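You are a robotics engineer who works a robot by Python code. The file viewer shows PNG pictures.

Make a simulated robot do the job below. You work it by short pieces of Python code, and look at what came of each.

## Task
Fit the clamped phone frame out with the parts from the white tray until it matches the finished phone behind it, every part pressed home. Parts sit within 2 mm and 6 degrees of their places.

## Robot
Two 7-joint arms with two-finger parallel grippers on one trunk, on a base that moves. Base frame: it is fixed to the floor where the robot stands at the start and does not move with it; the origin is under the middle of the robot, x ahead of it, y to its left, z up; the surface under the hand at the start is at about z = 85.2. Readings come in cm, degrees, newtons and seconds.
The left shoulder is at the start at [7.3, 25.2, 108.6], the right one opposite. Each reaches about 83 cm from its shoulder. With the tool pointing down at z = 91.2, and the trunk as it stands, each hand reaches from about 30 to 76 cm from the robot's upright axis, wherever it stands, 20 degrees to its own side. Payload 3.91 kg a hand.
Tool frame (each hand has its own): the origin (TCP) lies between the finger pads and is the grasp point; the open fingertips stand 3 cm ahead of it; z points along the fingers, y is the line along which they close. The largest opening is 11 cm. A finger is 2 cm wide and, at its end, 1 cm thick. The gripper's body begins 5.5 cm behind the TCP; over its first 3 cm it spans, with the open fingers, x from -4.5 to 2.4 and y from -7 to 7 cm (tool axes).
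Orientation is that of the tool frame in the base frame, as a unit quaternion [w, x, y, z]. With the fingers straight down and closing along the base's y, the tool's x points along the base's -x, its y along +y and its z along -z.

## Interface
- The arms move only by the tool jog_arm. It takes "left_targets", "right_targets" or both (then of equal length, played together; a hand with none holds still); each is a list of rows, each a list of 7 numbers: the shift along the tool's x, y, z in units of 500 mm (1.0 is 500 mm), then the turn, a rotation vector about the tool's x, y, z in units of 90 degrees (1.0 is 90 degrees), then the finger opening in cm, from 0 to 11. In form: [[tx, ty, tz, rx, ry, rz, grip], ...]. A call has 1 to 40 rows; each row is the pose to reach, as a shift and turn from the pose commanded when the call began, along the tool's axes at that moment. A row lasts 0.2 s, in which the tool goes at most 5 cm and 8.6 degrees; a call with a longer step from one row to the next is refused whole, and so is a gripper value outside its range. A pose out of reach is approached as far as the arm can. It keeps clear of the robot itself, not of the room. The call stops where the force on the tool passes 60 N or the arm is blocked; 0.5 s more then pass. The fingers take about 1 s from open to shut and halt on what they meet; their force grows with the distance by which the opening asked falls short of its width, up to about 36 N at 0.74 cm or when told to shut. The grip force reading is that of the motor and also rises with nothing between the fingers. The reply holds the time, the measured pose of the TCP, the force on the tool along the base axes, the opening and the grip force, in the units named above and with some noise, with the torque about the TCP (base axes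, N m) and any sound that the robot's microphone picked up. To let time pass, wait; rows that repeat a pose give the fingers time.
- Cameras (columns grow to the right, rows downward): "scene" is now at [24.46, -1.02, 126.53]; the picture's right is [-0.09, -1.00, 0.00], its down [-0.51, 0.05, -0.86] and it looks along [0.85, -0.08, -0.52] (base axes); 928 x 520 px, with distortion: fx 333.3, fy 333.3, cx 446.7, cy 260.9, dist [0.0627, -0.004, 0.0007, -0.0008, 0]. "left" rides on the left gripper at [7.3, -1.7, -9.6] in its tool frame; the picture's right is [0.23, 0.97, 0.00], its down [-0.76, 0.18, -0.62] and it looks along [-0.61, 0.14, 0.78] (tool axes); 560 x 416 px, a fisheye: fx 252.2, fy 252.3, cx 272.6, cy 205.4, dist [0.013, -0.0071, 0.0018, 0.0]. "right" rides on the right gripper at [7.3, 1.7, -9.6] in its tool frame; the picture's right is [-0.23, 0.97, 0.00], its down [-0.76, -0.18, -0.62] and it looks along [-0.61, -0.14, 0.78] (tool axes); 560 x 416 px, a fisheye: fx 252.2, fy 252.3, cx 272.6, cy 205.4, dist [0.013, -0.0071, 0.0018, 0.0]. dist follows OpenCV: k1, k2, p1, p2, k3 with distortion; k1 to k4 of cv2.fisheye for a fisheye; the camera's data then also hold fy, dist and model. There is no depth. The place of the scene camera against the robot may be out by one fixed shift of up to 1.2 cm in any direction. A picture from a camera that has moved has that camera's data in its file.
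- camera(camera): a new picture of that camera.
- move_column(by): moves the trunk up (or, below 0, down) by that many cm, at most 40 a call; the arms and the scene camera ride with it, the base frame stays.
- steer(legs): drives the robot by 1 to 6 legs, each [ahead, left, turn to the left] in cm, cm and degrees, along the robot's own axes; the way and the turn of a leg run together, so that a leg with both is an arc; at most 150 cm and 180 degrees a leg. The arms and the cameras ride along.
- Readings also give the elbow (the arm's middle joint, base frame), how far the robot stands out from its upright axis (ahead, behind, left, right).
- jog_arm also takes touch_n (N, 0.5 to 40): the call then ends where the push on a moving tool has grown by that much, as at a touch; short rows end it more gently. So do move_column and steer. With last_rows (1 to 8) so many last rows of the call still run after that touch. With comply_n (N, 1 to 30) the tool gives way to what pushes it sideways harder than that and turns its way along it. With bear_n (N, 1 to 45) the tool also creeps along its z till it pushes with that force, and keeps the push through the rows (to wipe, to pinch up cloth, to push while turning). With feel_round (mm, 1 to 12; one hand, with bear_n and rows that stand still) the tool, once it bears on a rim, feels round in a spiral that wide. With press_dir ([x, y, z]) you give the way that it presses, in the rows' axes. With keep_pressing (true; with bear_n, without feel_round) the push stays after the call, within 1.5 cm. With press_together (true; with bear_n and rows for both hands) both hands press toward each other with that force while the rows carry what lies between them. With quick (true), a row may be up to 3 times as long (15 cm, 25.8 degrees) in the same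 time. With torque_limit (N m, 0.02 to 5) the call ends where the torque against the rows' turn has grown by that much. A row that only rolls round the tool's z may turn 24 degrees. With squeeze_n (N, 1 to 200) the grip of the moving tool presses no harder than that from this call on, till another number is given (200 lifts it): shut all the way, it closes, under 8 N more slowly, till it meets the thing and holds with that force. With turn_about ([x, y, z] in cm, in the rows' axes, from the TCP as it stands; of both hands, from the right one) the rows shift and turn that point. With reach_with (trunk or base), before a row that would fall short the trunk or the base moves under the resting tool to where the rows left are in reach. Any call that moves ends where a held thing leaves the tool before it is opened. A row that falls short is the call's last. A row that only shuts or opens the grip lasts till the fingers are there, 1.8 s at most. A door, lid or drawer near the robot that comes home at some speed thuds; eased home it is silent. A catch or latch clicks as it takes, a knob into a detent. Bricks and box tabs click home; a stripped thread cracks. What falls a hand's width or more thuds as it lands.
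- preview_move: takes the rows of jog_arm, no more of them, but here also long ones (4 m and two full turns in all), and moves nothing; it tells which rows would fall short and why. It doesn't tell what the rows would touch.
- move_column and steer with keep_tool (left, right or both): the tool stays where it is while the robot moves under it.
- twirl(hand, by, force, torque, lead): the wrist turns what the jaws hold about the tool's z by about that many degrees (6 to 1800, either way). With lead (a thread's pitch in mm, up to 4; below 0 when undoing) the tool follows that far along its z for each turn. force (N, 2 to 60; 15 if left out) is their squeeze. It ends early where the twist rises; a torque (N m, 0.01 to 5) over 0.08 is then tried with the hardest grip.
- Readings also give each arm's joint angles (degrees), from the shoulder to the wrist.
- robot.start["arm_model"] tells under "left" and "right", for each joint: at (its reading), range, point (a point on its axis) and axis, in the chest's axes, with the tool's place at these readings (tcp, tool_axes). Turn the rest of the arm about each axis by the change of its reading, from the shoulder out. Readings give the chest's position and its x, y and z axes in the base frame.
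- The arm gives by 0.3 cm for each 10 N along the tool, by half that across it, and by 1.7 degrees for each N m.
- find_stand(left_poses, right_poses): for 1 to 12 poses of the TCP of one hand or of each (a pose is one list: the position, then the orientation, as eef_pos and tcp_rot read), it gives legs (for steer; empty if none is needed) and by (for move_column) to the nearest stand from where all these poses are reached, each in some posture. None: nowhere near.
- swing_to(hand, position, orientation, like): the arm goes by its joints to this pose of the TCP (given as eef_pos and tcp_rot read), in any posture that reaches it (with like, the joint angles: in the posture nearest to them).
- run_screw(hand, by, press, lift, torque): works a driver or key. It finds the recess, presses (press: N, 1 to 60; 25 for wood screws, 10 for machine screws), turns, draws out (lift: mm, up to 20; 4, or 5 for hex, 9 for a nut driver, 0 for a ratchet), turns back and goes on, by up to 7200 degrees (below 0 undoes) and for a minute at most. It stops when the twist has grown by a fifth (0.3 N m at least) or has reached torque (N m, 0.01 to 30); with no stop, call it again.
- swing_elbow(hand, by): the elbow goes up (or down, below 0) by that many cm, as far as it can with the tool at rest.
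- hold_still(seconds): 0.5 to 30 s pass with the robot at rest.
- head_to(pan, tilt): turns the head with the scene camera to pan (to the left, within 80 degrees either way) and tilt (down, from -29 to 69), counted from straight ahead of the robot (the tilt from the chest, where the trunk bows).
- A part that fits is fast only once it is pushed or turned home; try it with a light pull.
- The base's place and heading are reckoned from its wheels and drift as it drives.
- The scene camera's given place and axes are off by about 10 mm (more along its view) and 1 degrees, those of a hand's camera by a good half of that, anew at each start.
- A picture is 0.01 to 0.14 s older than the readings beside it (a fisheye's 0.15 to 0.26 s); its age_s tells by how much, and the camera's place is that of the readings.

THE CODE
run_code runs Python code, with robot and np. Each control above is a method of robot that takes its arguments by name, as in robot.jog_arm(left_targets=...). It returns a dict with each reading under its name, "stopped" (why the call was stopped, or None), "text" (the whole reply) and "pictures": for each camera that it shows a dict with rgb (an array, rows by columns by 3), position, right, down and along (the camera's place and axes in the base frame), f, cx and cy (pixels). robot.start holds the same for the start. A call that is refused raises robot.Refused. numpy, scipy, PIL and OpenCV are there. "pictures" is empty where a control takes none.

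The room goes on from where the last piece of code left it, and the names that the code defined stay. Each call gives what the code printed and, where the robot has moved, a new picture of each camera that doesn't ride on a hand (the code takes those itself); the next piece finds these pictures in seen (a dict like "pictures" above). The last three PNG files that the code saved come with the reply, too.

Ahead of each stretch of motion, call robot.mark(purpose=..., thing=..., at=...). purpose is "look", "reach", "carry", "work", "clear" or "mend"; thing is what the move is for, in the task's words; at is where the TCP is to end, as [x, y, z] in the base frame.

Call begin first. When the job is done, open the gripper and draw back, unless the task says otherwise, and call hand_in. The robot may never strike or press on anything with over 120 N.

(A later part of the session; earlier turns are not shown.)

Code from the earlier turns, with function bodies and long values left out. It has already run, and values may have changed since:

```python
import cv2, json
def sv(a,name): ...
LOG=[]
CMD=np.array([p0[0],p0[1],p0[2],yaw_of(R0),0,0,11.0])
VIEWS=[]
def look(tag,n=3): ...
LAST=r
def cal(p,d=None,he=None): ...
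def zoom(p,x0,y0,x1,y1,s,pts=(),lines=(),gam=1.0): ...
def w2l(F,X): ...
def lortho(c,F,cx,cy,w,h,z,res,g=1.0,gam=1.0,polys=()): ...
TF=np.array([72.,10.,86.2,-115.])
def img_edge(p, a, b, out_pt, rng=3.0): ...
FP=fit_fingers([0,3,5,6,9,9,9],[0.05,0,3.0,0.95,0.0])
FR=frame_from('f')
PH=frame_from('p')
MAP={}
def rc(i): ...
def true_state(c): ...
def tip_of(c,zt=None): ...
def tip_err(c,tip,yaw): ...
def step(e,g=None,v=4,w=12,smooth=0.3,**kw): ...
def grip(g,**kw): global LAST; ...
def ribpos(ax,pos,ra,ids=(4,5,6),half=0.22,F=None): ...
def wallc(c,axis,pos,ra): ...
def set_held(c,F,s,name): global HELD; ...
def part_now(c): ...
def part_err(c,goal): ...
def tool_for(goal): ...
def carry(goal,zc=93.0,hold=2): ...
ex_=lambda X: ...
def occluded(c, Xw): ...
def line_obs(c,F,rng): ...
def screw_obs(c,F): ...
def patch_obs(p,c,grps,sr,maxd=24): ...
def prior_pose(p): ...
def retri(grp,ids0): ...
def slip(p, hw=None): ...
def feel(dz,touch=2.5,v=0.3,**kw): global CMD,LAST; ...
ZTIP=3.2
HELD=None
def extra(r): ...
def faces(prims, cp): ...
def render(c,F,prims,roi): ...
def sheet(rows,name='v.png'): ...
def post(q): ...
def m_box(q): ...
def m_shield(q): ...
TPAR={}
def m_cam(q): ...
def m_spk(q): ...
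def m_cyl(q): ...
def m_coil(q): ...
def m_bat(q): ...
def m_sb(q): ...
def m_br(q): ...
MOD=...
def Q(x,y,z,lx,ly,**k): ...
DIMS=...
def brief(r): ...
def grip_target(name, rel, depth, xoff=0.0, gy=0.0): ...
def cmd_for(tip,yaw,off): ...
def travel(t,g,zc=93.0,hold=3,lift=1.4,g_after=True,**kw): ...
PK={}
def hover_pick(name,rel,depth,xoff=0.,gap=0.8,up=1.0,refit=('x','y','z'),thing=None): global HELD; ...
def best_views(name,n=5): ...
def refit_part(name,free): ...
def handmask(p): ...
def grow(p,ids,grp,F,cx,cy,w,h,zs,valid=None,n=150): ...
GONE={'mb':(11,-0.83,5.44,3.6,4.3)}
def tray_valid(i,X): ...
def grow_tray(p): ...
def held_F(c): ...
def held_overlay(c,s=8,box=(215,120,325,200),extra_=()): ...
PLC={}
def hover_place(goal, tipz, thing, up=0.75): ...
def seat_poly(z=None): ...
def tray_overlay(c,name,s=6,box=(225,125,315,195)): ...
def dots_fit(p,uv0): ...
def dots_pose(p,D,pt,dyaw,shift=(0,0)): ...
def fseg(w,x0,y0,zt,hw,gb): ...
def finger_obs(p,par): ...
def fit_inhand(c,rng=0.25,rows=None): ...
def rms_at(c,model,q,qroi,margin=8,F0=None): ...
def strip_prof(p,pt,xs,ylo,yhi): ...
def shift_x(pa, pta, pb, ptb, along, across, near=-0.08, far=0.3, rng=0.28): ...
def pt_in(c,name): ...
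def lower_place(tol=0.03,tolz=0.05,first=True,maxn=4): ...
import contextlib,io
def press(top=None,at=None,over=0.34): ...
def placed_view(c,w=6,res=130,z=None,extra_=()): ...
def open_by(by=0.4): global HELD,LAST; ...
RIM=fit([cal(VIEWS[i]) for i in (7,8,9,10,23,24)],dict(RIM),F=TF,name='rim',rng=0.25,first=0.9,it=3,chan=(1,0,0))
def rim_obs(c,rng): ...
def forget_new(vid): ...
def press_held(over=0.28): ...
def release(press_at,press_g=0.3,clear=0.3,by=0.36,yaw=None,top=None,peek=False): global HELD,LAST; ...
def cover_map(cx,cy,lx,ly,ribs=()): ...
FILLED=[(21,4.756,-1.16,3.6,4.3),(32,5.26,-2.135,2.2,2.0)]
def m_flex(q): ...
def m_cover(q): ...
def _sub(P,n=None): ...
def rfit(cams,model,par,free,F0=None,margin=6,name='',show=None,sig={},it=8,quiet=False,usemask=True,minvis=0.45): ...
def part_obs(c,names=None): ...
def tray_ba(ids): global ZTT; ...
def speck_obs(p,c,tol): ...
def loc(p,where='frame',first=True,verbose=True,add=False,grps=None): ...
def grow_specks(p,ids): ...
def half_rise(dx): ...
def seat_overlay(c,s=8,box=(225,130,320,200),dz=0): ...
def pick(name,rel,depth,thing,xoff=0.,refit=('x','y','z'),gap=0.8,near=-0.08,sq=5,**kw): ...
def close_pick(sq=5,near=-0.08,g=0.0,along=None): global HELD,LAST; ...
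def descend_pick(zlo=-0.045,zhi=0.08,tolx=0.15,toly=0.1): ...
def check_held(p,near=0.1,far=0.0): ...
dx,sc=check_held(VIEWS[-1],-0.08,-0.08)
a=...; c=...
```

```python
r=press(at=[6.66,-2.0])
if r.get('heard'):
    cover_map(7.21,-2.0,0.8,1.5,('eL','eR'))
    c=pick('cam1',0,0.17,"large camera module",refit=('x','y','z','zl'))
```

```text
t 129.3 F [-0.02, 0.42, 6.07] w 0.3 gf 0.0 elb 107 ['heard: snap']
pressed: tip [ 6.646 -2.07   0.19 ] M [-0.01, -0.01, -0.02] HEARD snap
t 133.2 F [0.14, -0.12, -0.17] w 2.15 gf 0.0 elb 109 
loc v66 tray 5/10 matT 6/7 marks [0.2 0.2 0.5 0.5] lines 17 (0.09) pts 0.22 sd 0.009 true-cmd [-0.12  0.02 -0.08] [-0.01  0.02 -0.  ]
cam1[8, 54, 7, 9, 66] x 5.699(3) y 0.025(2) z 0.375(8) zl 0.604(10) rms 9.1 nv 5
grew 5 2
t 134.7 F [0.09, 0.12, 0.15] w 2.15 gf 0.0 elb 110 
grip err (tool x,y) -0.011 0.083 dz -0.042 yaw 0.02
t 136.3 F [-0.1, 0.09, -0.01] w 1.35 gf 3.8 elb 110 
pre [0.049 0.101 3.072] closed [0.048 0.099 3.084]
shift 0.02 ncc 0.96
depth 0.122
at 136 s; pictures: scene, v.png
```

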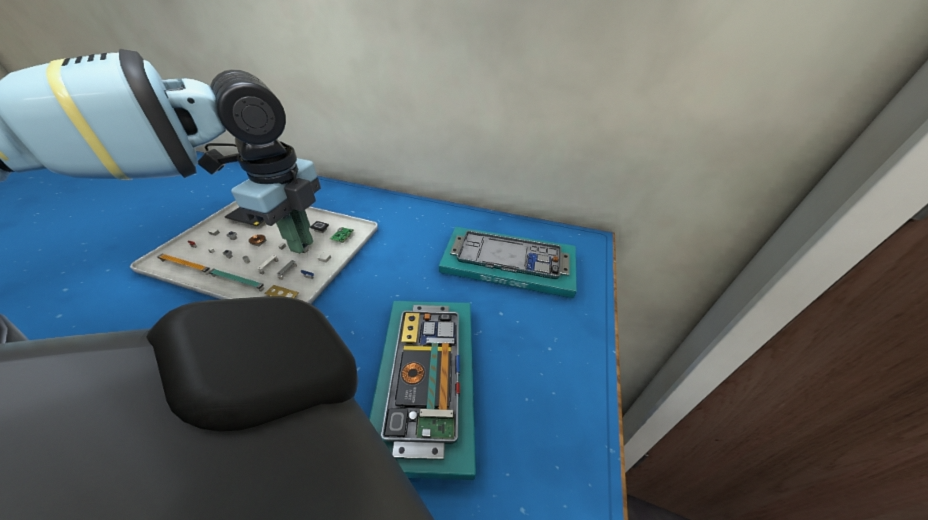

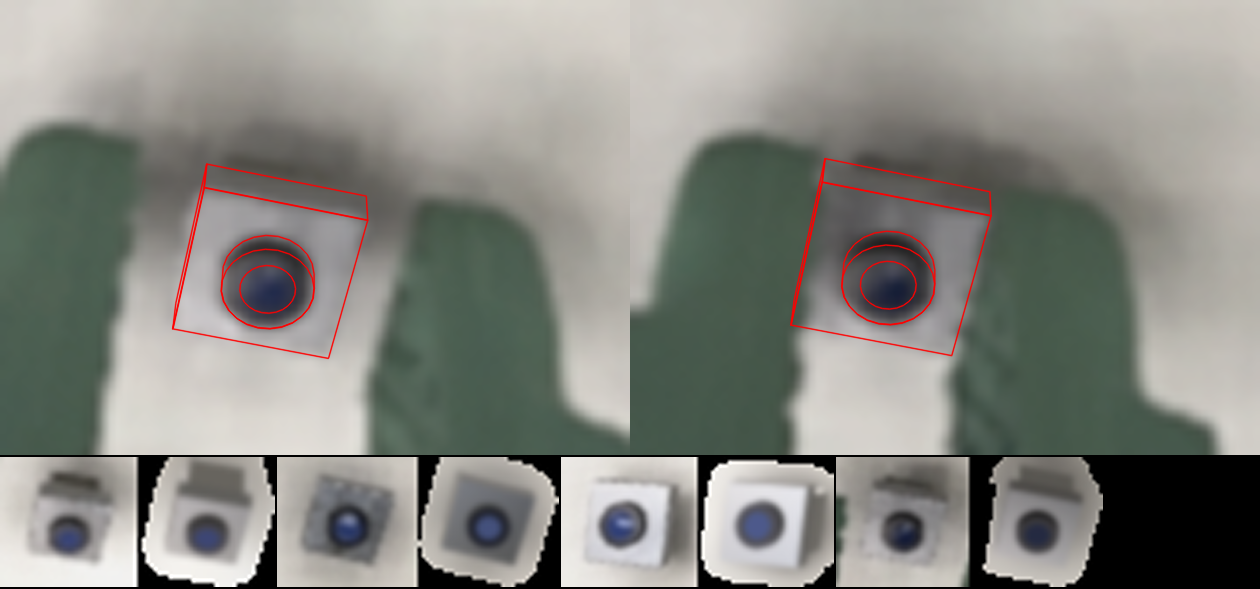

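```python
OFF_F=np.array([-0.17,0.08,-0.06])
def place(goal,tipz,thing,press_at,press_g=0.3,by=0.45,clear=0.2,top=None,box=(225,130,320,200),s=8,chk=(-0.08,-0.08),tol=0.03,yaw=None):
    c=hover_place(goal,tipz,thing); dx,sc=check_held(VIEWS[-1],*chk)
    a=held_overlay(c,s,box,extra_=[seat_poly(-0.1)]); ok=False
    if abs(dx)<0.045 and sc>0.75:
        c=lower_place(tol=tol); a=np.hstack([a,held_overlay(c,s,box,extra_=[seat_poly(-0.1)])])
        if np.abs(part_now(c)-PLC['rel'])[:2].max()<tol+0.006:
            c=release(press_at,press_g=press_g,peek=True,by=by,clear=clear,top=top,yaw=yaw); a=np.vstack([a,seat_overlay(cal(VIEWS[PLC['peek']]),s,box)]); ok=True
    sv(cv2.resize(a,None,fx=0.75,fy=0.75,interpolation=cv2.INTER_AREA),'v.png'); return ok
place([6.67,2.352,0.265,0],0.345,"large camera module",[6.65,2.35],top=0.8)
```

```text
t 140.2 F [-0.02, -0.07, 0.06] w 1.36 gf 4.1 elb 107 
release top z 0.47, drop 0.20
loc v69 frame 7/7 mat 9/9 marks [0.2] lines 26 (0.07) pts 0.09 sd 0.011 true-cmd [-0.17  0.17 -0.04] [-0.05 -0.34 -0.19]
part at [ 6.582  2.336  1.236 -0.187] err [ 0.088  0.016 -0.769  0.187] tip z 1.114 tilt [-0.334  0.072]
in-hand check: shift -0.02 ncc 0.93 w 1.36
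t 141.7 F [0.2, -0.15, -0.42] w 1.36 gf 4.2 elb 107 
   off [0.039 0.021 0.007 0.313] tip z 0.352
t 142.8 F [-0.14, -0.28, -0.05] w 1.36 gf 4.6 elb 107 
   off [ 0.015  0.085  0.019 -0.206] tip z 0.364
t 143.9 F [-0.01, 0.12, -0.43] w 1.36 gf 4.1 elb 107 
   off [-0.064 -0.043  0.011 -0.177] tip z 0.356
t 145.0 F [-0.14, -0.16, -0.16] w 1.36 gf 3.8 elb 107 
   off [ 0.033 -0.014  0.007  0.326] tip z 0.352
t 146.2 F [-0.01, -0.1, 0.27] w 1.77 gf 0.0 elb 107 
after opening: picture shift 0.21 (= drop 0.36) ncc 0.94 tip moved [-0.001  0.001  0.003]
t 148.2 F [0.09, 0.13, -0.08] w 0.34 gf 0.1 elb 107 
tip [6.65  2.432 1.115]
at 148 s; pictures: scene, v.png
```

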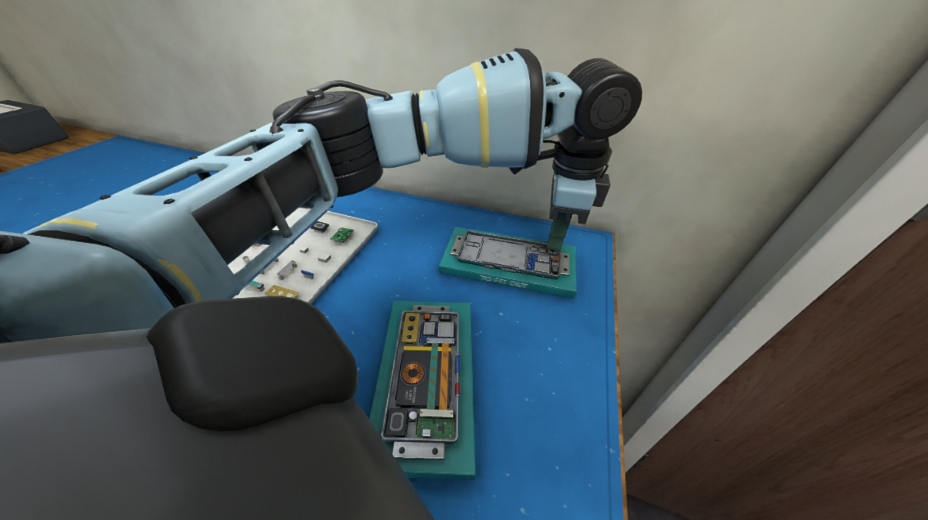

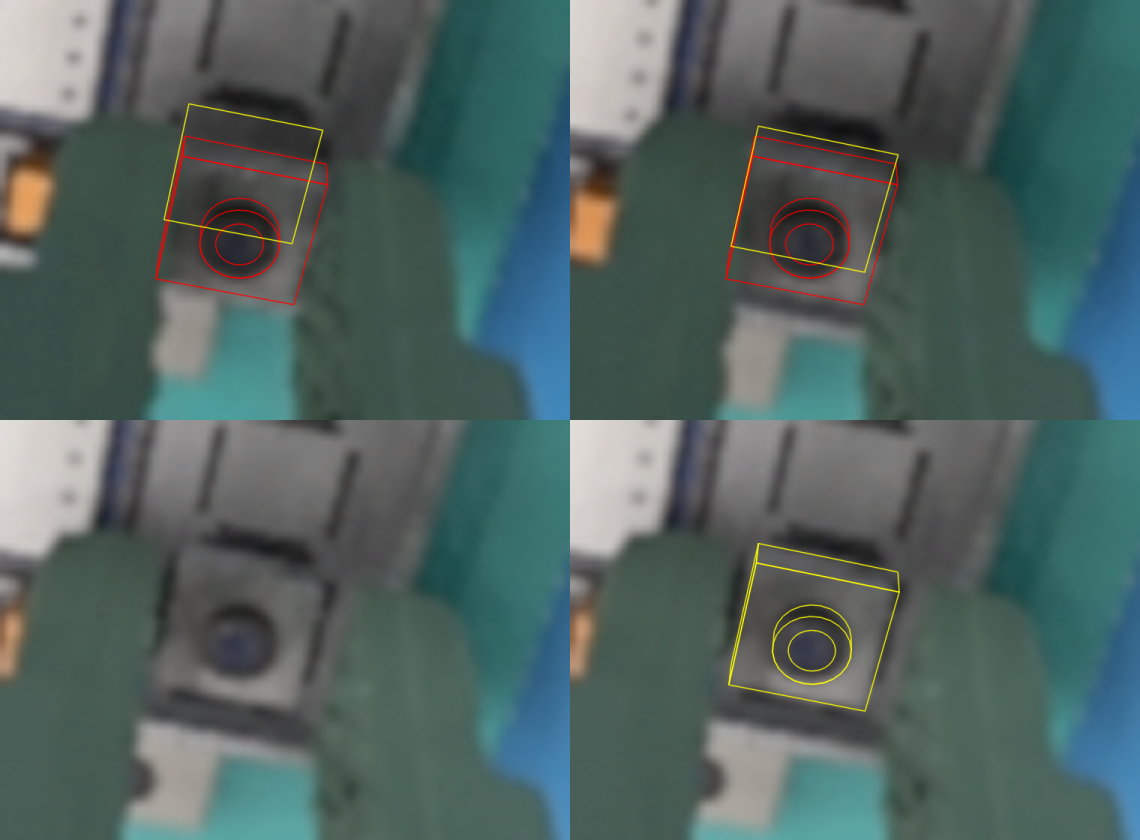

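```python
def lower_place(tol=0.04,tolz=0.06,maxn=5):
    c=cal(VIEWS[-1]); g=np.array(PLC['rel'],float); arm=max(HELD['s']['lx'],HELD['s']['ly'])/2/57.3
    for n in range(maxn):
        now=part_now(c); e0=g-now
        if np.abs(e0[:2]).max()<tol and -tolz*1.5<e0[2]<tolz*0.7 and abs(e0[3])*arm<tol*0.8: break
        gg=g.copy(); far=now[2]-g[2]>0.45
        if far: gg[2]+=PLC.get('stage',0.05)
        else:
            gg[:2]=now[:2]+0.8*e0[:2]
            if -tolz<e0[2]<tolz*0.5: gg[2]=now[2]
        if abs(e0[3])*arm<0.015: gg[3]=now[3]
        with contextlib.redirect_stdout(io.StringIO()): e=part_err(c,gg)
        with contextlib.redirect_stdout(io.StringIO()): r=step(e,v=2,hold=3)
        p=look('fr'); c=loc(p,verbose=False); print('   off',(part_now(c)-g).round(3),'tip z %.3f'%w2l(FR,tip_of(c))[2],'Fz',r['left_mean force'][2],extra(r) or '')
        if r['left_mean force'][2]>1.2 or r['stopped']: print('   in touch'); break
    return c
PLC['stage']=0.04
r=press(top=0.47,at=[6.65,2.35],over=0.38)
if r.get('heard'):
    cover_map(6.67,2.35,1.4,1.4,('c1L','c1R','c1T'))
    c=pick('cam2',0,0.18,"middle camera module",refit=('x','y','z','zl'))
```

```text
t 150.1 F [0.75, -1.37, 7.51] w 0.34 gf 0.1 elb 107 ['heard: snap']
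pressed: tip [6.729 2.29  0.479] M [0.0, -0.04, 0.01] HEARD snap
t 154.6 F [-0.01, -0.18, 0.11] w 1.8 gf 0.2 elb 109 
loc v77 tray 5/9 matT 12/15 marks [0.6 1.1 0.3] lines 11 (0.04) pts 0.34 sd 0.012 true-cmd [-0.33  0.04  0.03] [ 0.09 -0.04  0.06]
cam2[8, 34, 10, 77] x -7.699(3) y -1.318(4) z 0.383(11) zl 0.571(16) rms 9.5 nv 4
grew 6 0
t 156.1 F [-0.03, 0.1, 0.04] w 1.8 gf 0.1 elb 109 
grip err (tool x,y) 0.030 -0.040 dz 0.032 yaw -0.05
t 157.7 F [0.22, -0.09, 0.07] w 1.0 gf 16.6 elb 109 
pre [ 0.09  -0.022  2.988] closed [ 0.086 -0.019  2.995]
shift -0.01 ncc 0.94
held [0.081 0.018 2.983]
depth 0.217
at 158 s; pictures: scene, v.png
```

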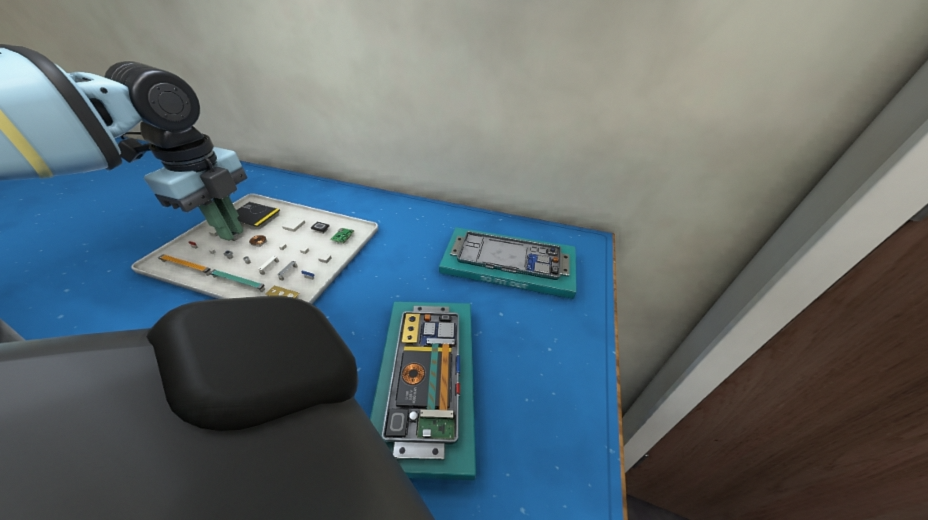

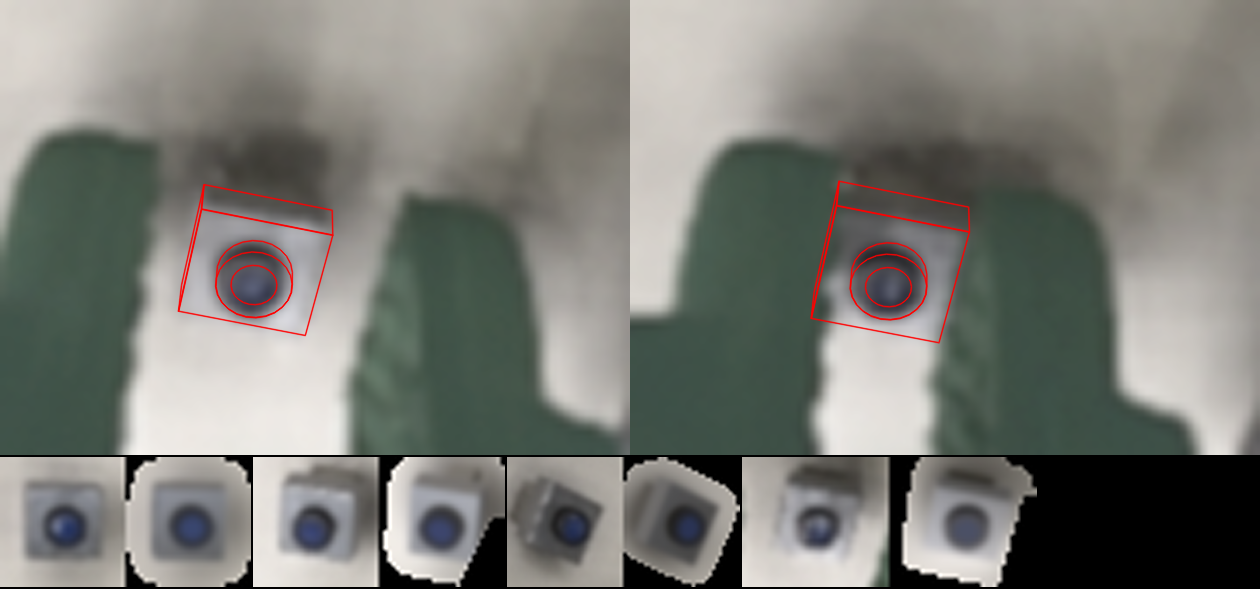

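```python
def place(goal,tipz,thing,press_at,press_g=0.3,by=0.45,clear=0.2,top=None,box=(225,130,320,200),s=8,chk=(-0.08,-0.08),tol=0.04,yaw=None):
    c=hover_place(goal,tipz,thing); dx,sc=check_held(VIEWS[-1],*chk)
    a=held_overlay(c,s,box,extra_=[seat_poly(-0.1)]); ok=False
    if abs(dx)<0.045 and sc>0.75:
        c=lower_place(tol=tol); a=np.hstack([a,held_overlay(c,s,box,extra_=[seat_poly(-0.1)])])
        if np.abs(part_now(c)-PLC['rel'])[:2].max()<tol+0.003:
            c=release(press_at,press_g=press_g,peek=True,by=by,clear=clear,top=top,yaw=yaw); a=np.vstack([a,seat_overlay(cal(VIEWS[PLC['peek']]),s,box)]); ok=True
    sv(cv2.resize(a,None,fx=0.7,fy=0.7,interpolation=cv2.INTER_AREA),'v.png'); return ok
place([5.097,2.345,0.265,0],0.345,"middle camera module",[4.95,2.35],top=0.62)
```

```text
t 162.2 F [0.08, 0.26, -0.15] w 1.0 gf 16.7 elb 107 
release top z 0.56, drop 0.30
loc v80 frame 4/4 mat 9/9 marks [0.2] lines 26 (0.07) pts 0.07 sd 0.010 true-cmd [-0.04  0.19  0.  ] [-0.2  -0.19  0.11]
part at [4.952 2.436 1.377 0.112] err [ 0.145 -0.091 -0.815 -0.112] tip z 1.160 tilt [-0.251 -0.126]
in-hand check: shift -0.02 ncc 0.97 w 1.0
   off [ 0.023  0.005 -0.005  0.103] tip z 0.340 Fz -0.12 
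t 164.7 F [-0.26, -0.21, 0.23] w 1.41 gf 0.1 elb 107 
after opening: picture shift 0.18 (= drop 0.31) ncc 0.98 tip moved [-0.007  0.004  0.   ]
t 166.5 F [-0.21, 0.06, 0.08] w 0.2 gf 0.1 elb 107 
tip [5.024 2.386 0.855]
at 167 s; pictures: scene, v.png
```

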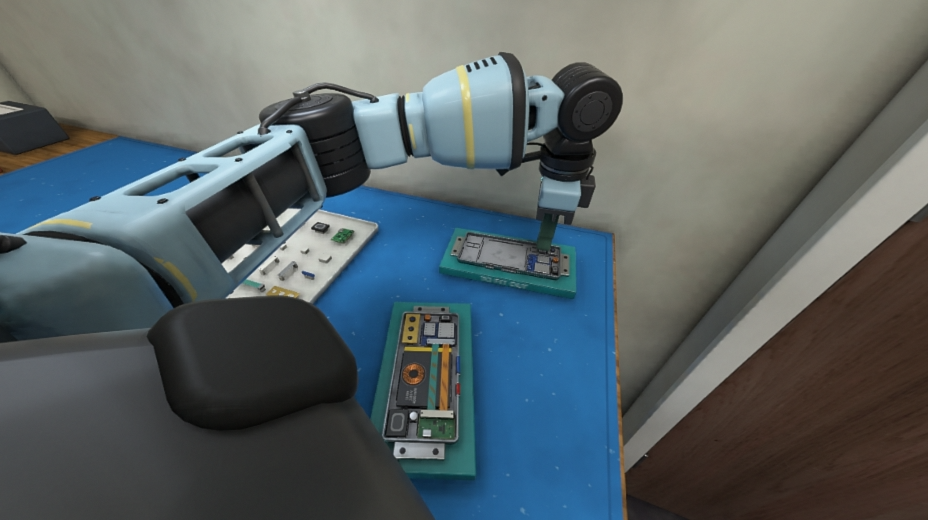

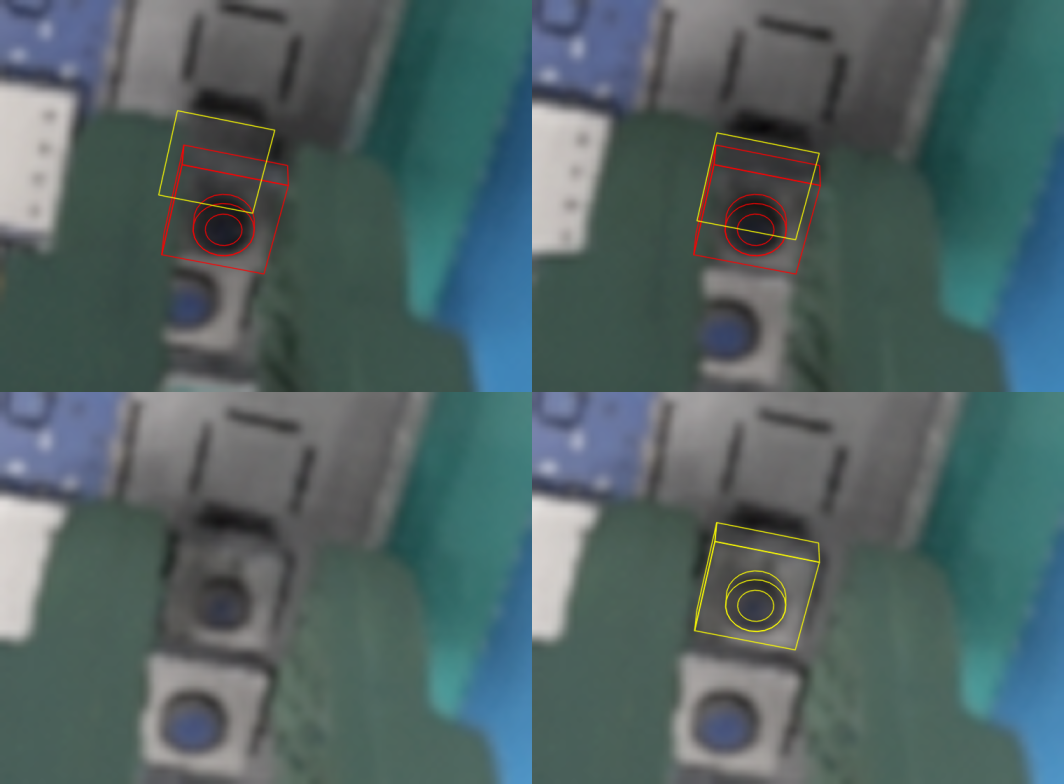

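```python
def frame_valid(i,X):
    x=w2l(FR,X)
    return not any(i<v and abs(x[0]-cx)<lx/2+0.6 and abs(x[1]-cy)<ly/2+0.6 for v,cx,cy,lx,ly in FILLED)
def grow_frame(p,k=14):
    ids=[v['id'] for v in VIEWS if v['tag']=='fr' and 'd' in v and v['id']<p['id']]; sel=[]
    for i in ids[::-1]:
        pos=cal(VIEWS[i])['position']
        if all(np.linalg.norm(pos-q_)>1.2 for _,q_ in sel): sel.append((i,pos))
    print('grew frame',grow(p,[i for i,_ in sel[:k]],'frame',FR,0,0,8.2,19,(0.0,0.3),frame_valid))
r=press(top=0.48,at=[4.95,2.35])
if r.get('heard'):
    grow_frame(VIEWS[-1])
    cover_map(5.1,2.35,1.1,1.1,('c2L','c2R'))
    c=pick('cam3',0,0.17,"small camera module",refit=('x','y','z','zl'))
```

```text
t 168.2 F [0.31, 0.53, 6.22] w 0.2 gf 0.1 elb 107 ['heard: snap']
pressed: tip [4.955 2.266 0.471] M [0.0, 0.01, 0.01] HEARD snap
grew frame 7
t 172.7 F [-0.03, 0.04, -0.05] w 1.66 gf 0.0 elb 109 
loc v85 tray 9/16 matT 10/13 marks [0.  0.9 0.3] lines 14 (0.04) pts 0.31 sd 0.012 true-cmd [-0.24 -0.01 -0.03] [0.17 0.02 0.15]
cam3[8, 9, 34, 54, 85] x -4.546(3) y -5.349(3) z 0.421(11) zl 0.627(18) rms 12.0 nv 5
grew 6 1
t 174.2 F [-0.23, -0.05, 0.03] w 1.66 gf 0.0 elb 109 
grip err (tool x,y) 0.011 -0.010 dz -0.045 yaw -0.13
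t 175.7 F [-0.07, 0.04, 0.33] w 0.35 gf 18.3 elb 109 
pre [0.071 0.008 3.075] closed [0.07  0.003 3.141]
shift -0.03 ncc 0.79
depth 0.092
at 176 s; pictures: scene, v.png
```

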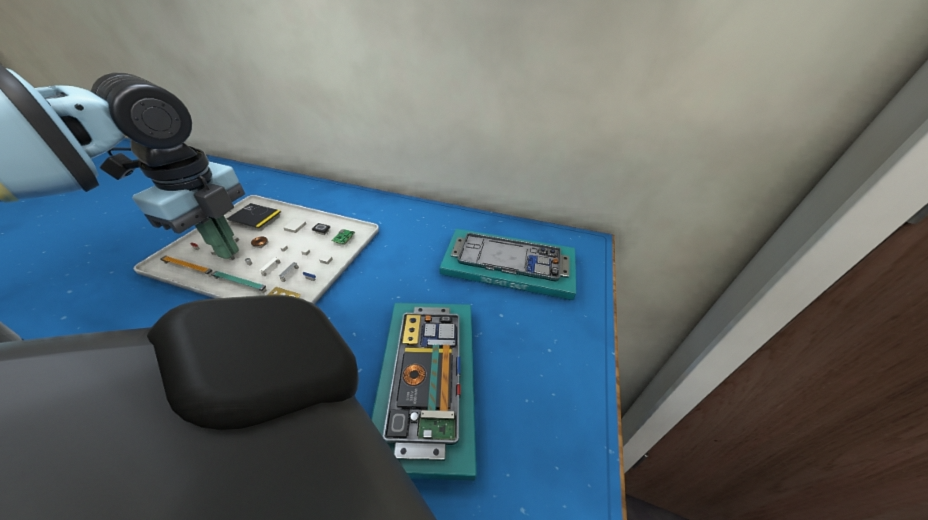

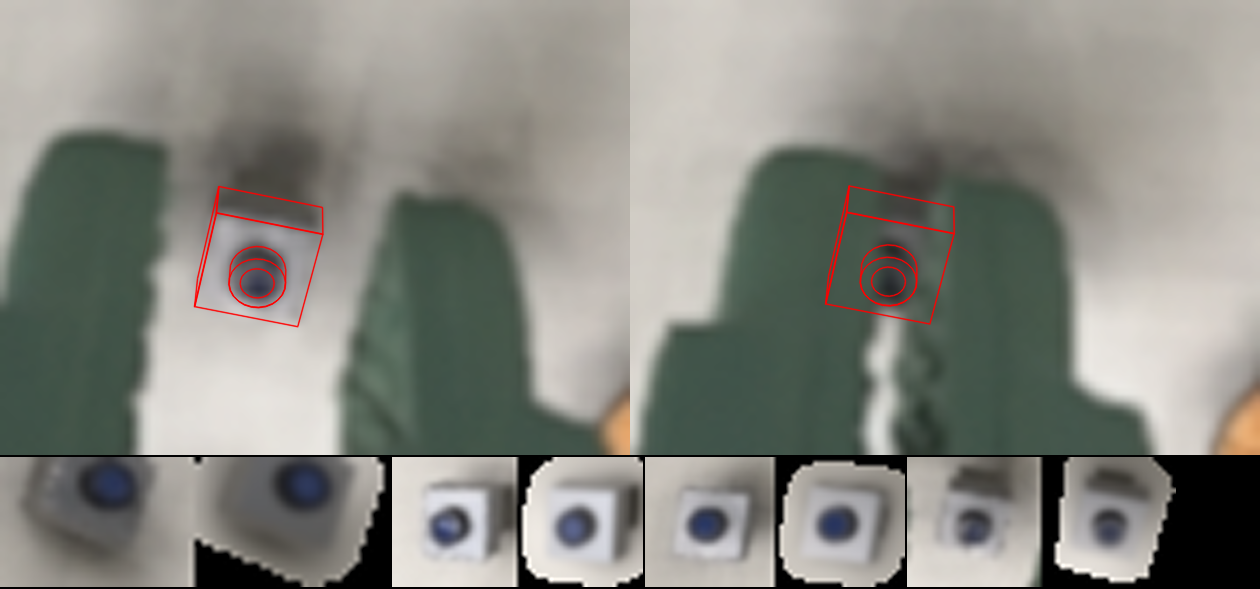

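```python
robot.mark(purpose="mend",thing="small camera module",at=[float(CMD[0]),float(CMD[1]),float(CMD[2]-0.2)])
HELD=None; del GONE['cam3']
r=robot.jog_arm(left_targets=[[0,0,0,0,0,0,1.6]]*3,squeeze_n=200); LAST=r; LOG.append(r); CMD[6]=1.6; brief(r)
PK['skip']='cam3'; p=look('tr'); c=loc(p,'tray'); TPAR['cam3']['z']=0.38; TPAR['cam3']['zl']=0.60; rows=[]
q0=rfit([cal(VIEWS[86])],MOD['cam3'],TPAR['cam3'],('x','y','yaw'),name='before',show=rows,minvis=0.3)
q1=rfit([c],MOD['cam3'],TPAR['cam3'],('x','y','yaw'),name='now',show=rows,minvis=0.3)
sheet([np.hstack([tray_overlay(cal(VIEWS[86]),'cam3',7,(228,130,318,195)),tray_overlay(c,'cam3',7,(228,130,318,195))])]+rows)
```

```text
t 176.7 F [-0.11, 0.2, 0.38] w 1.59 gf 0.1 elb 109 
loc v88 tray 13/19 matT 8/12 marks [0.8 0.4] lines 13 (0.05) pts 0.24 sd 0.007 true-cmd [-0.26 -0.01 -0.01] [ 0.18  0.02 -0.04]
before x -4.541(6) y -5.349(5) yaw 1.518(796) rms 6.4 nv 1
now    x -4.692(7) y -5.343(5) yaw 4.383(520) rms 8.8 nv 1
at 177 s; pictures: scene, v.png
```

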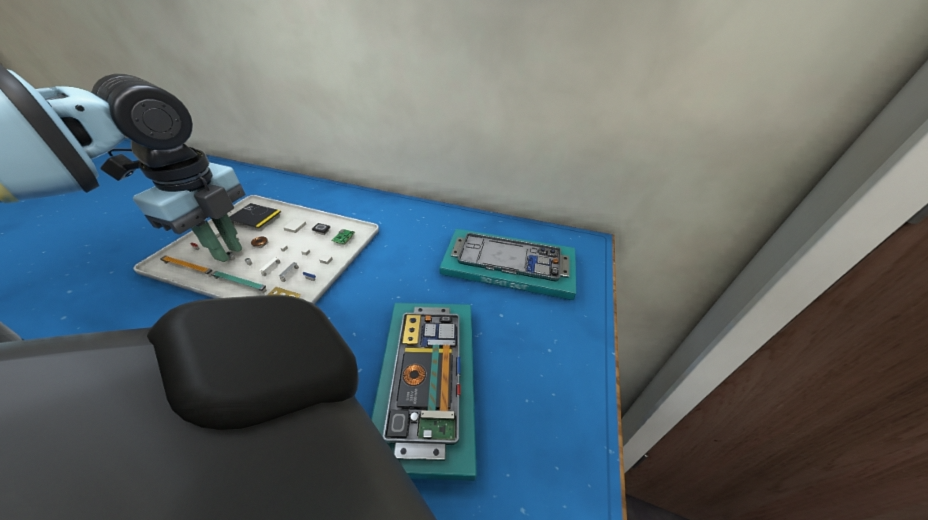

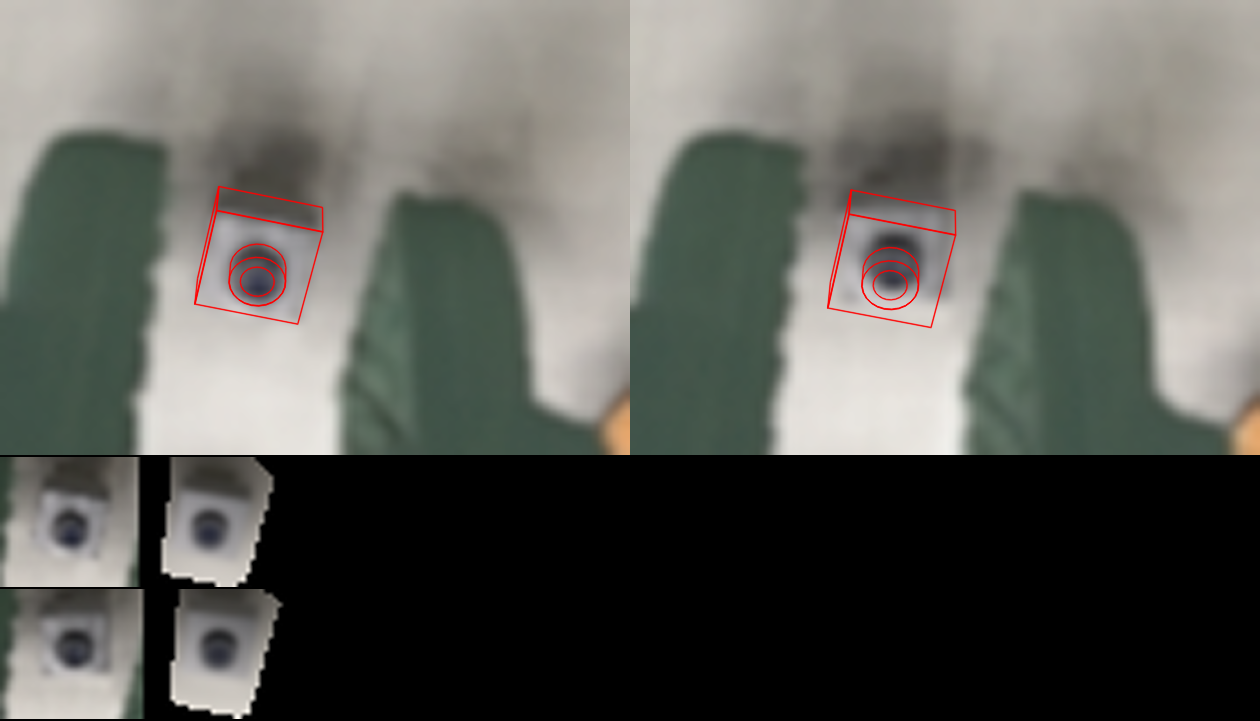

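```python
TPAR['cam3']=rfit([c],MOD['cam3'],dict(q1,yaw=9),('x','y','yaw'),name='now',minvis=0.3); yaw_seen=TPAR['cam3']['yaw']; TPAR['cam3']['yaw']=RIM['yaw']
PK['depth']=0.22
c=descend_pick()
c=close_pick(sq=6,g=0.9-0.17); PK['skip']=None
```

```text
now    x -4.712(7) y -5.342(5) yaw 15.452(643) rms 6.6 nv 1
t 177.8 F [0.01, -0.16, -0.05] w 1.59 gf 0.1 elb 109 
grip err (tool x,y) 0.034 -0.042 dz -0.003 yaw 0.21
t 179.2 F [-0.07, -0.17, -0.02] w 0.81 gf 23.4 elb 109 
pre [ 0.095 -0.024  2.983] closed [ 0.098 -0.027  2.981]
shift -0.08 ncc 0.93
held [0.058 0.018 2.912]
depth 0.288
at 179 s; pictures: scene, v.png
```

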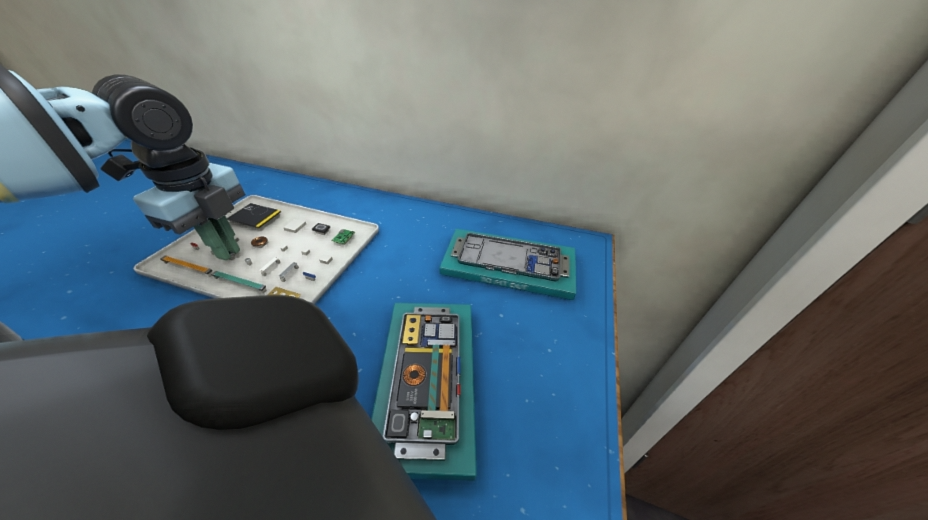

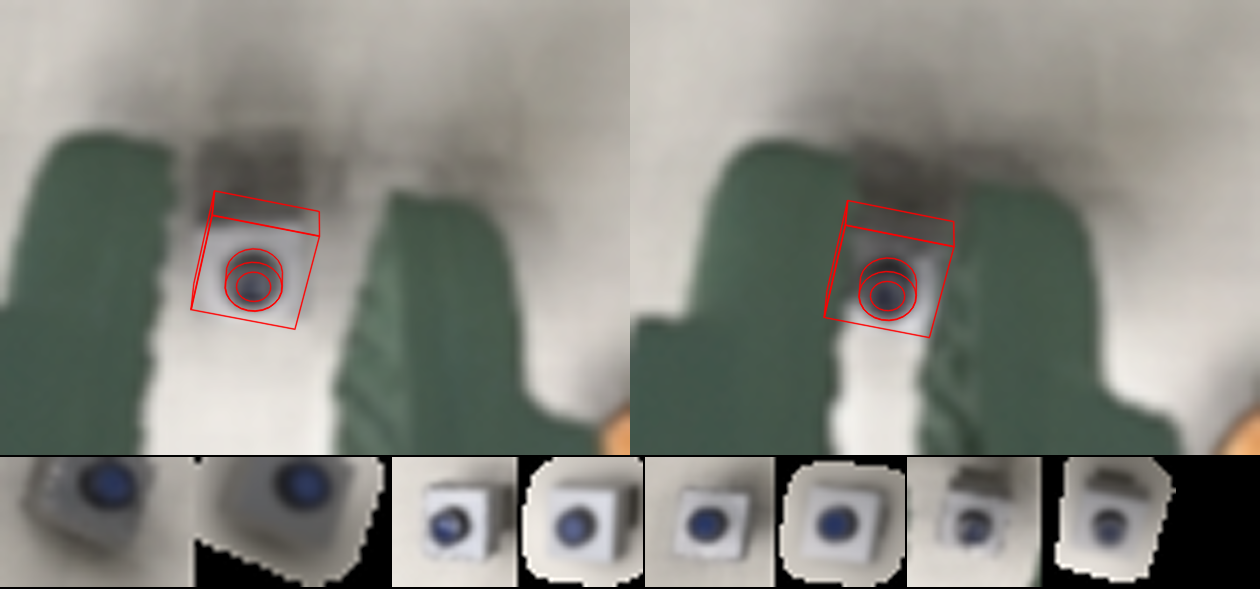

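```python
HELD['pt']=np.array([0.036,0.018,2.95])
OFF_F=np.array([-0.1,0.14,-0.04])
place([3.755,2.342,0.265,0],0.345,"small camera module",[3.5,2.35],top=0.62,tol=0.033)
```

```text
t 183.5 F [0.2, 0.0, 0.06] w 0.81 gf 23.9 elb 108 
release top z 0.59, drop 0.33
loc v91 frame 9/9 mat 10/10 marks [] lines 28 (0.07) pts 0.13 sd 0.009 true-cmd [-0.2   0.13 -0.07] [ 0.12 -0.1  -0.15]
part at [ 3.792  2.257  1.313 -0.15 ] err [-0.037  0.085 -0.718  0.15 ] tip z 1.063 tilt [-0.054  0.148]
in-hand check: shift -0.02 ncc 0.92 w 0.81
   off [-0.01   0.063  0.08  -0.153] tip z 0.425 Fz -0.26 
   off [-0.005  0.05   0.001 -0.074] tip z 0.346 Fz 2.06 
   in touch
at 186 s; pictures: scene, v.png
```

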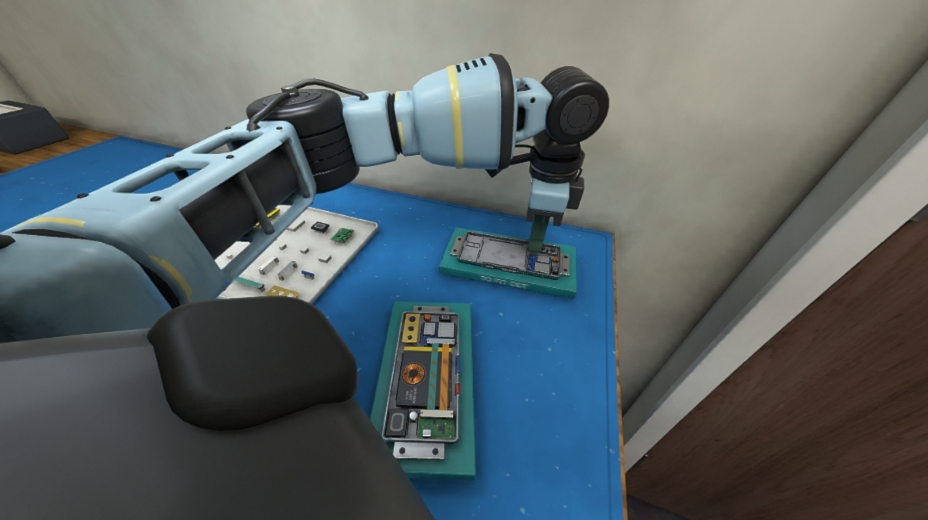

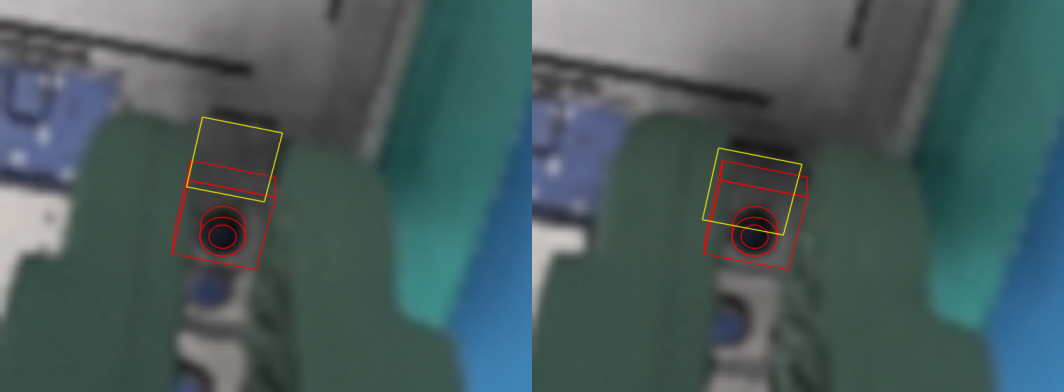

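```python
def finish(press_at,tol=0.04,box=(225,130,320,200),s=8,**kw):
    c=cal(VIEWS[-1])
    if np.abs(part_now(c)-PLC['rel'])[:2].max()<tol+0.003:
        a=held_overlay(c,s,box,extra_=[seat_poly(-0.1)])
        c=release(press_at,peek=True,**kw); a=np.hstack([a,seat_overlay(cal(VIEWS[PLC['peek']]),s,box)]); sv(cv2.resize(a,None,fx=0.7,fy=0.7,interpolation=cv2.INTER_AREA),'v.png'); return True
    return False
c=cal(VIEWS[-1]); PLC['rel'][2]+=0.05
e=part_err(c,PLC['rel']); e[2]+=0.07; e[3]=0; e[:2]*=0.5; step(e,v=1.5,hold=3)
p=look('fr'); c=loc(p,verbose=False); print((part_now(c)-PLC['rel']).round(3))
c=lower_place(tol=0.033)
print(finish([3.5,2.35],tol=0.033,by=0.45,clear=0.2,top=0.62))
```

```text
part at [ 3.75   2.392  0.596 -0.074] err [ 0.005 -0.05   0.049  0.074] tip z 0.346 tilt [-0.248  0.124]
t 187.2 F [0.15, -0.26, 0.05] w 0.81 gf 24.0 elb 107 
[-0.008  0.001  0.055 -0.157]
t 188.2 F [-0.05, -0.22, 0.08] w 1.3 gf 0.0 elb 107 
after opening: picture shift 0.27 (= drop 0.46) ncc 0.96 tip moved [-0.011  0.017  0.015]
t 189.8 F [0.08, 0.18, 0.3] w 0.26 gf 0.0 elb 108 
tip [3.541 2.39  0.989]
True
at 190 s; pictures: scene, v.png
```

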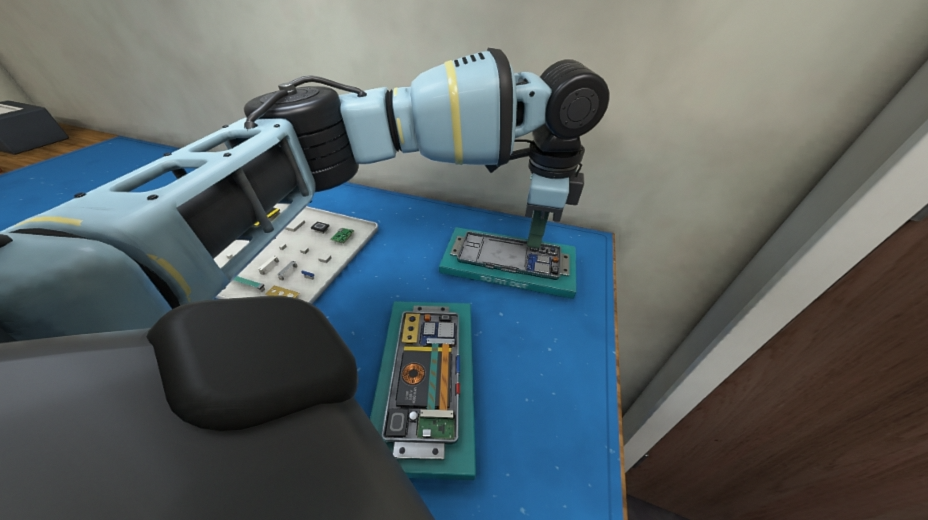

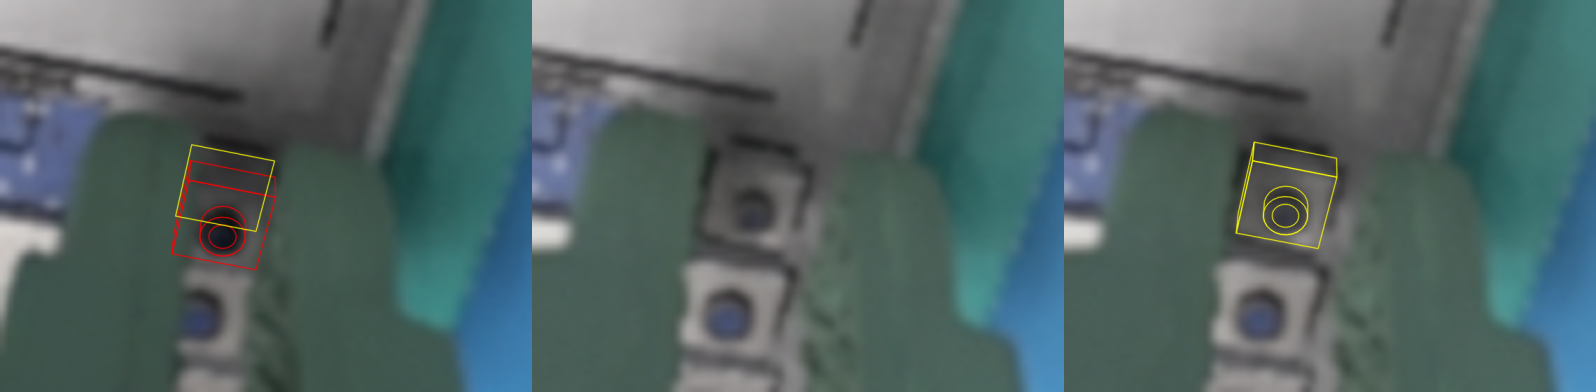

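```python
r=press(top=0.48,at=[3.5,2.35])
if r.get('heard'): grow_frame(VIEWS[-1]); cover_map(3.755,2.35,0.9,0.9,('c3L','c3R','c3B'))
def ims_at(ids,F,cx,cy,w,h,z,res,gam=0.85):
    out=[]
    for i in ids:
        c=cal(VIEWS[i]); im=lortho(c,F,cx,cy,w,h,z,res,g=0.5,gam=gam); cv2.putText(im,'%d (%.1f,%.1f,%.1f)'%(i,*w2l(F,c['position'])),(3,im.shape[0]-6),0,0.42,(255,255,255),1,cv2.LINE_AA); out.append(im)
    return np.hstack(out)
a=ims_at([4,6,14,32,64,len(VIEWS)-1],FR,-0.9,-3.7,1.7,5.8,0.0,105); b=ims_at([0,1,2,3],PH,-0.9,-3.7,1.7,5.8,0.3,105)
sv(np.hstack([a,b]),'v.png')
```

```text
t 191.5 F [-0.4, 0.88, 5.15] w 0.26 gf 0.2 elb 107 ['heard: snap']
pressed: tip [3.49  2.227 0.467] M [0.01, -0.01, -0.03] HEARD snap
grew frame 7
at 192 s; pictures: scene, v.png
```

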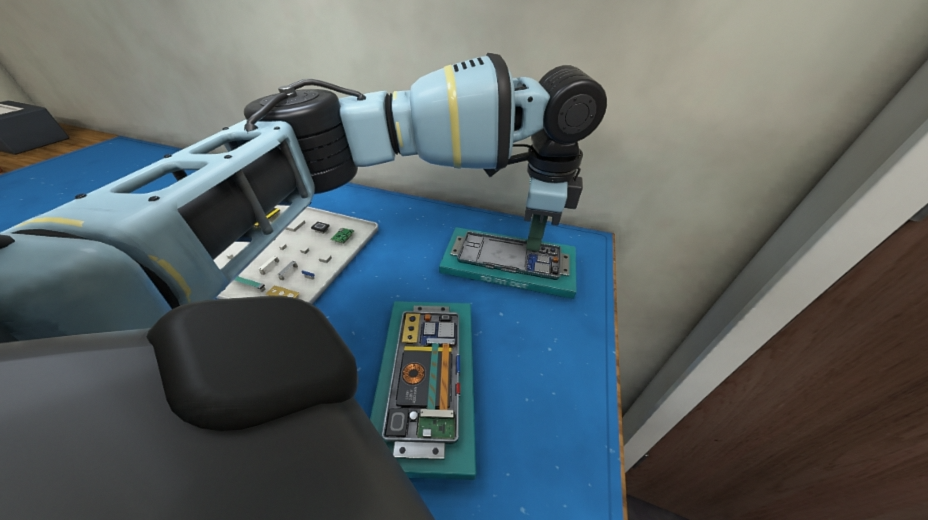

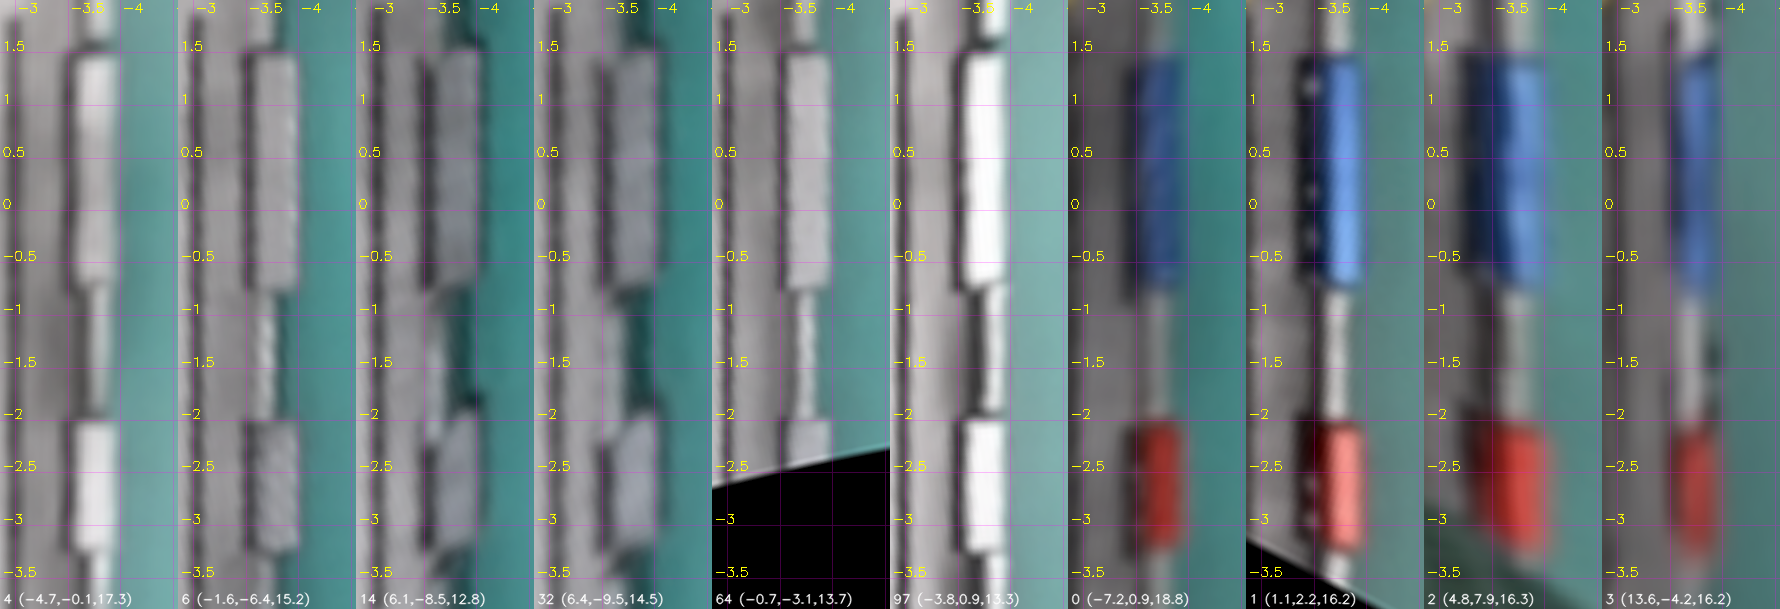

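```python
def pick(name,rel,depth,thing,xoff=0.,refit=('x','y','z'),gap=0.8,near=-0.08,sq=6,g=None,along=None,**kw):
    PK['skip']=None
    c=hover_pick(name,rel,depth,xoff=xoff,thing=thing,refit=refit,gap=gap); grow_tray(VIEWS[-1])
    c=descend_pick(**kw); PK['skip']=name; c=close_pick(near=near,sq=sq,g=0.0 if g is None else g,along=along); PK['skip']=None; return c
def descend_pick(zlo=-0.045,zhi=0.08,tolx=0.15,toly=0.1,maxn=3):
    c=cal(VIEWS[-1]); tip,yaw=grip_target(PK['name'],PK['rel'],PK['depth'],PK['xoff'])
    e=tip_err(c,tip,yaw); e[2]-=0.01; step(e,v=3,hold=3)
    for n in range(maxn):
        p=look('tr'); c=loc(p,'tray',verbose=False); e=tip_err(c,tip,yaw); et=c['Rt'].inv().apply(e[:3]); print('grip err (tool x,y) %.3f %.3f dz %.3f yaw %.2f'%(et[0],et[1],e[2],e[3]))
        if zlo<e[2]<zhi and abs(et[0])<tolx and abs(et[1])<toly and abs(e[3])<0.9 or n==maxn-1: break
        step(e*[0.8,0.8,0.0 if zlo/2<e[2]<zhi/2 else 1,0.6 if abs(e[3])>0.5 else 0],v=1.5,hold=3)
    return c
TPAR['blue'].update(z=0.44,ly=0.28); PK['skip']=None
c=hover_pick('blue',0,0.26,thing="blue side button",refit=('x','y','z','lx','ly')); grow_tray(VIEWS[-1])
c=descend_pick(toly=0.045,tolx=0.1,maxn=4)
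sheet([np.hstack([zoom(c,228,130,318,195,7,gam=0.8),tray_overlay(c,'blue',7,(228,130,318,195))])]+PK['rows'])
```

```text
t 195.2 F [-0.15, 0.31, -0.23] w 1.05 gf 0.0 elb 110 
loc v98 tray 18/23 matT 5/5 marks [0.2 0.5 0.9] lines 13 (0.14) pts 0.18 sd 0.011 true-cmd [-0.07  0.02 -0.1 ] [ 0.08  0.03 -0.06]
blue[8, 7, 24, 98] x 10.327(6) y -4.999(3) z 0.405(15) lx 2.132(12) ly 0.259(7) rms 8.5 nv 4
grew 5 9
t 196.7 F [0.03, 0.2, 0.16] w 1.05 gf 0.2 elb 110 
grip err (tool x,y) 0.085 0.118 dz -0.079 yaw 0.05
t 197.8 F [0.45, 0.37, 0.05] w 1.05 gf 0.0 elb 110 
grip err (tool x,y) 0.036 -0.042 dz 0.012 yaw 0.07
at 198 s; pictures: scene, v.png
```

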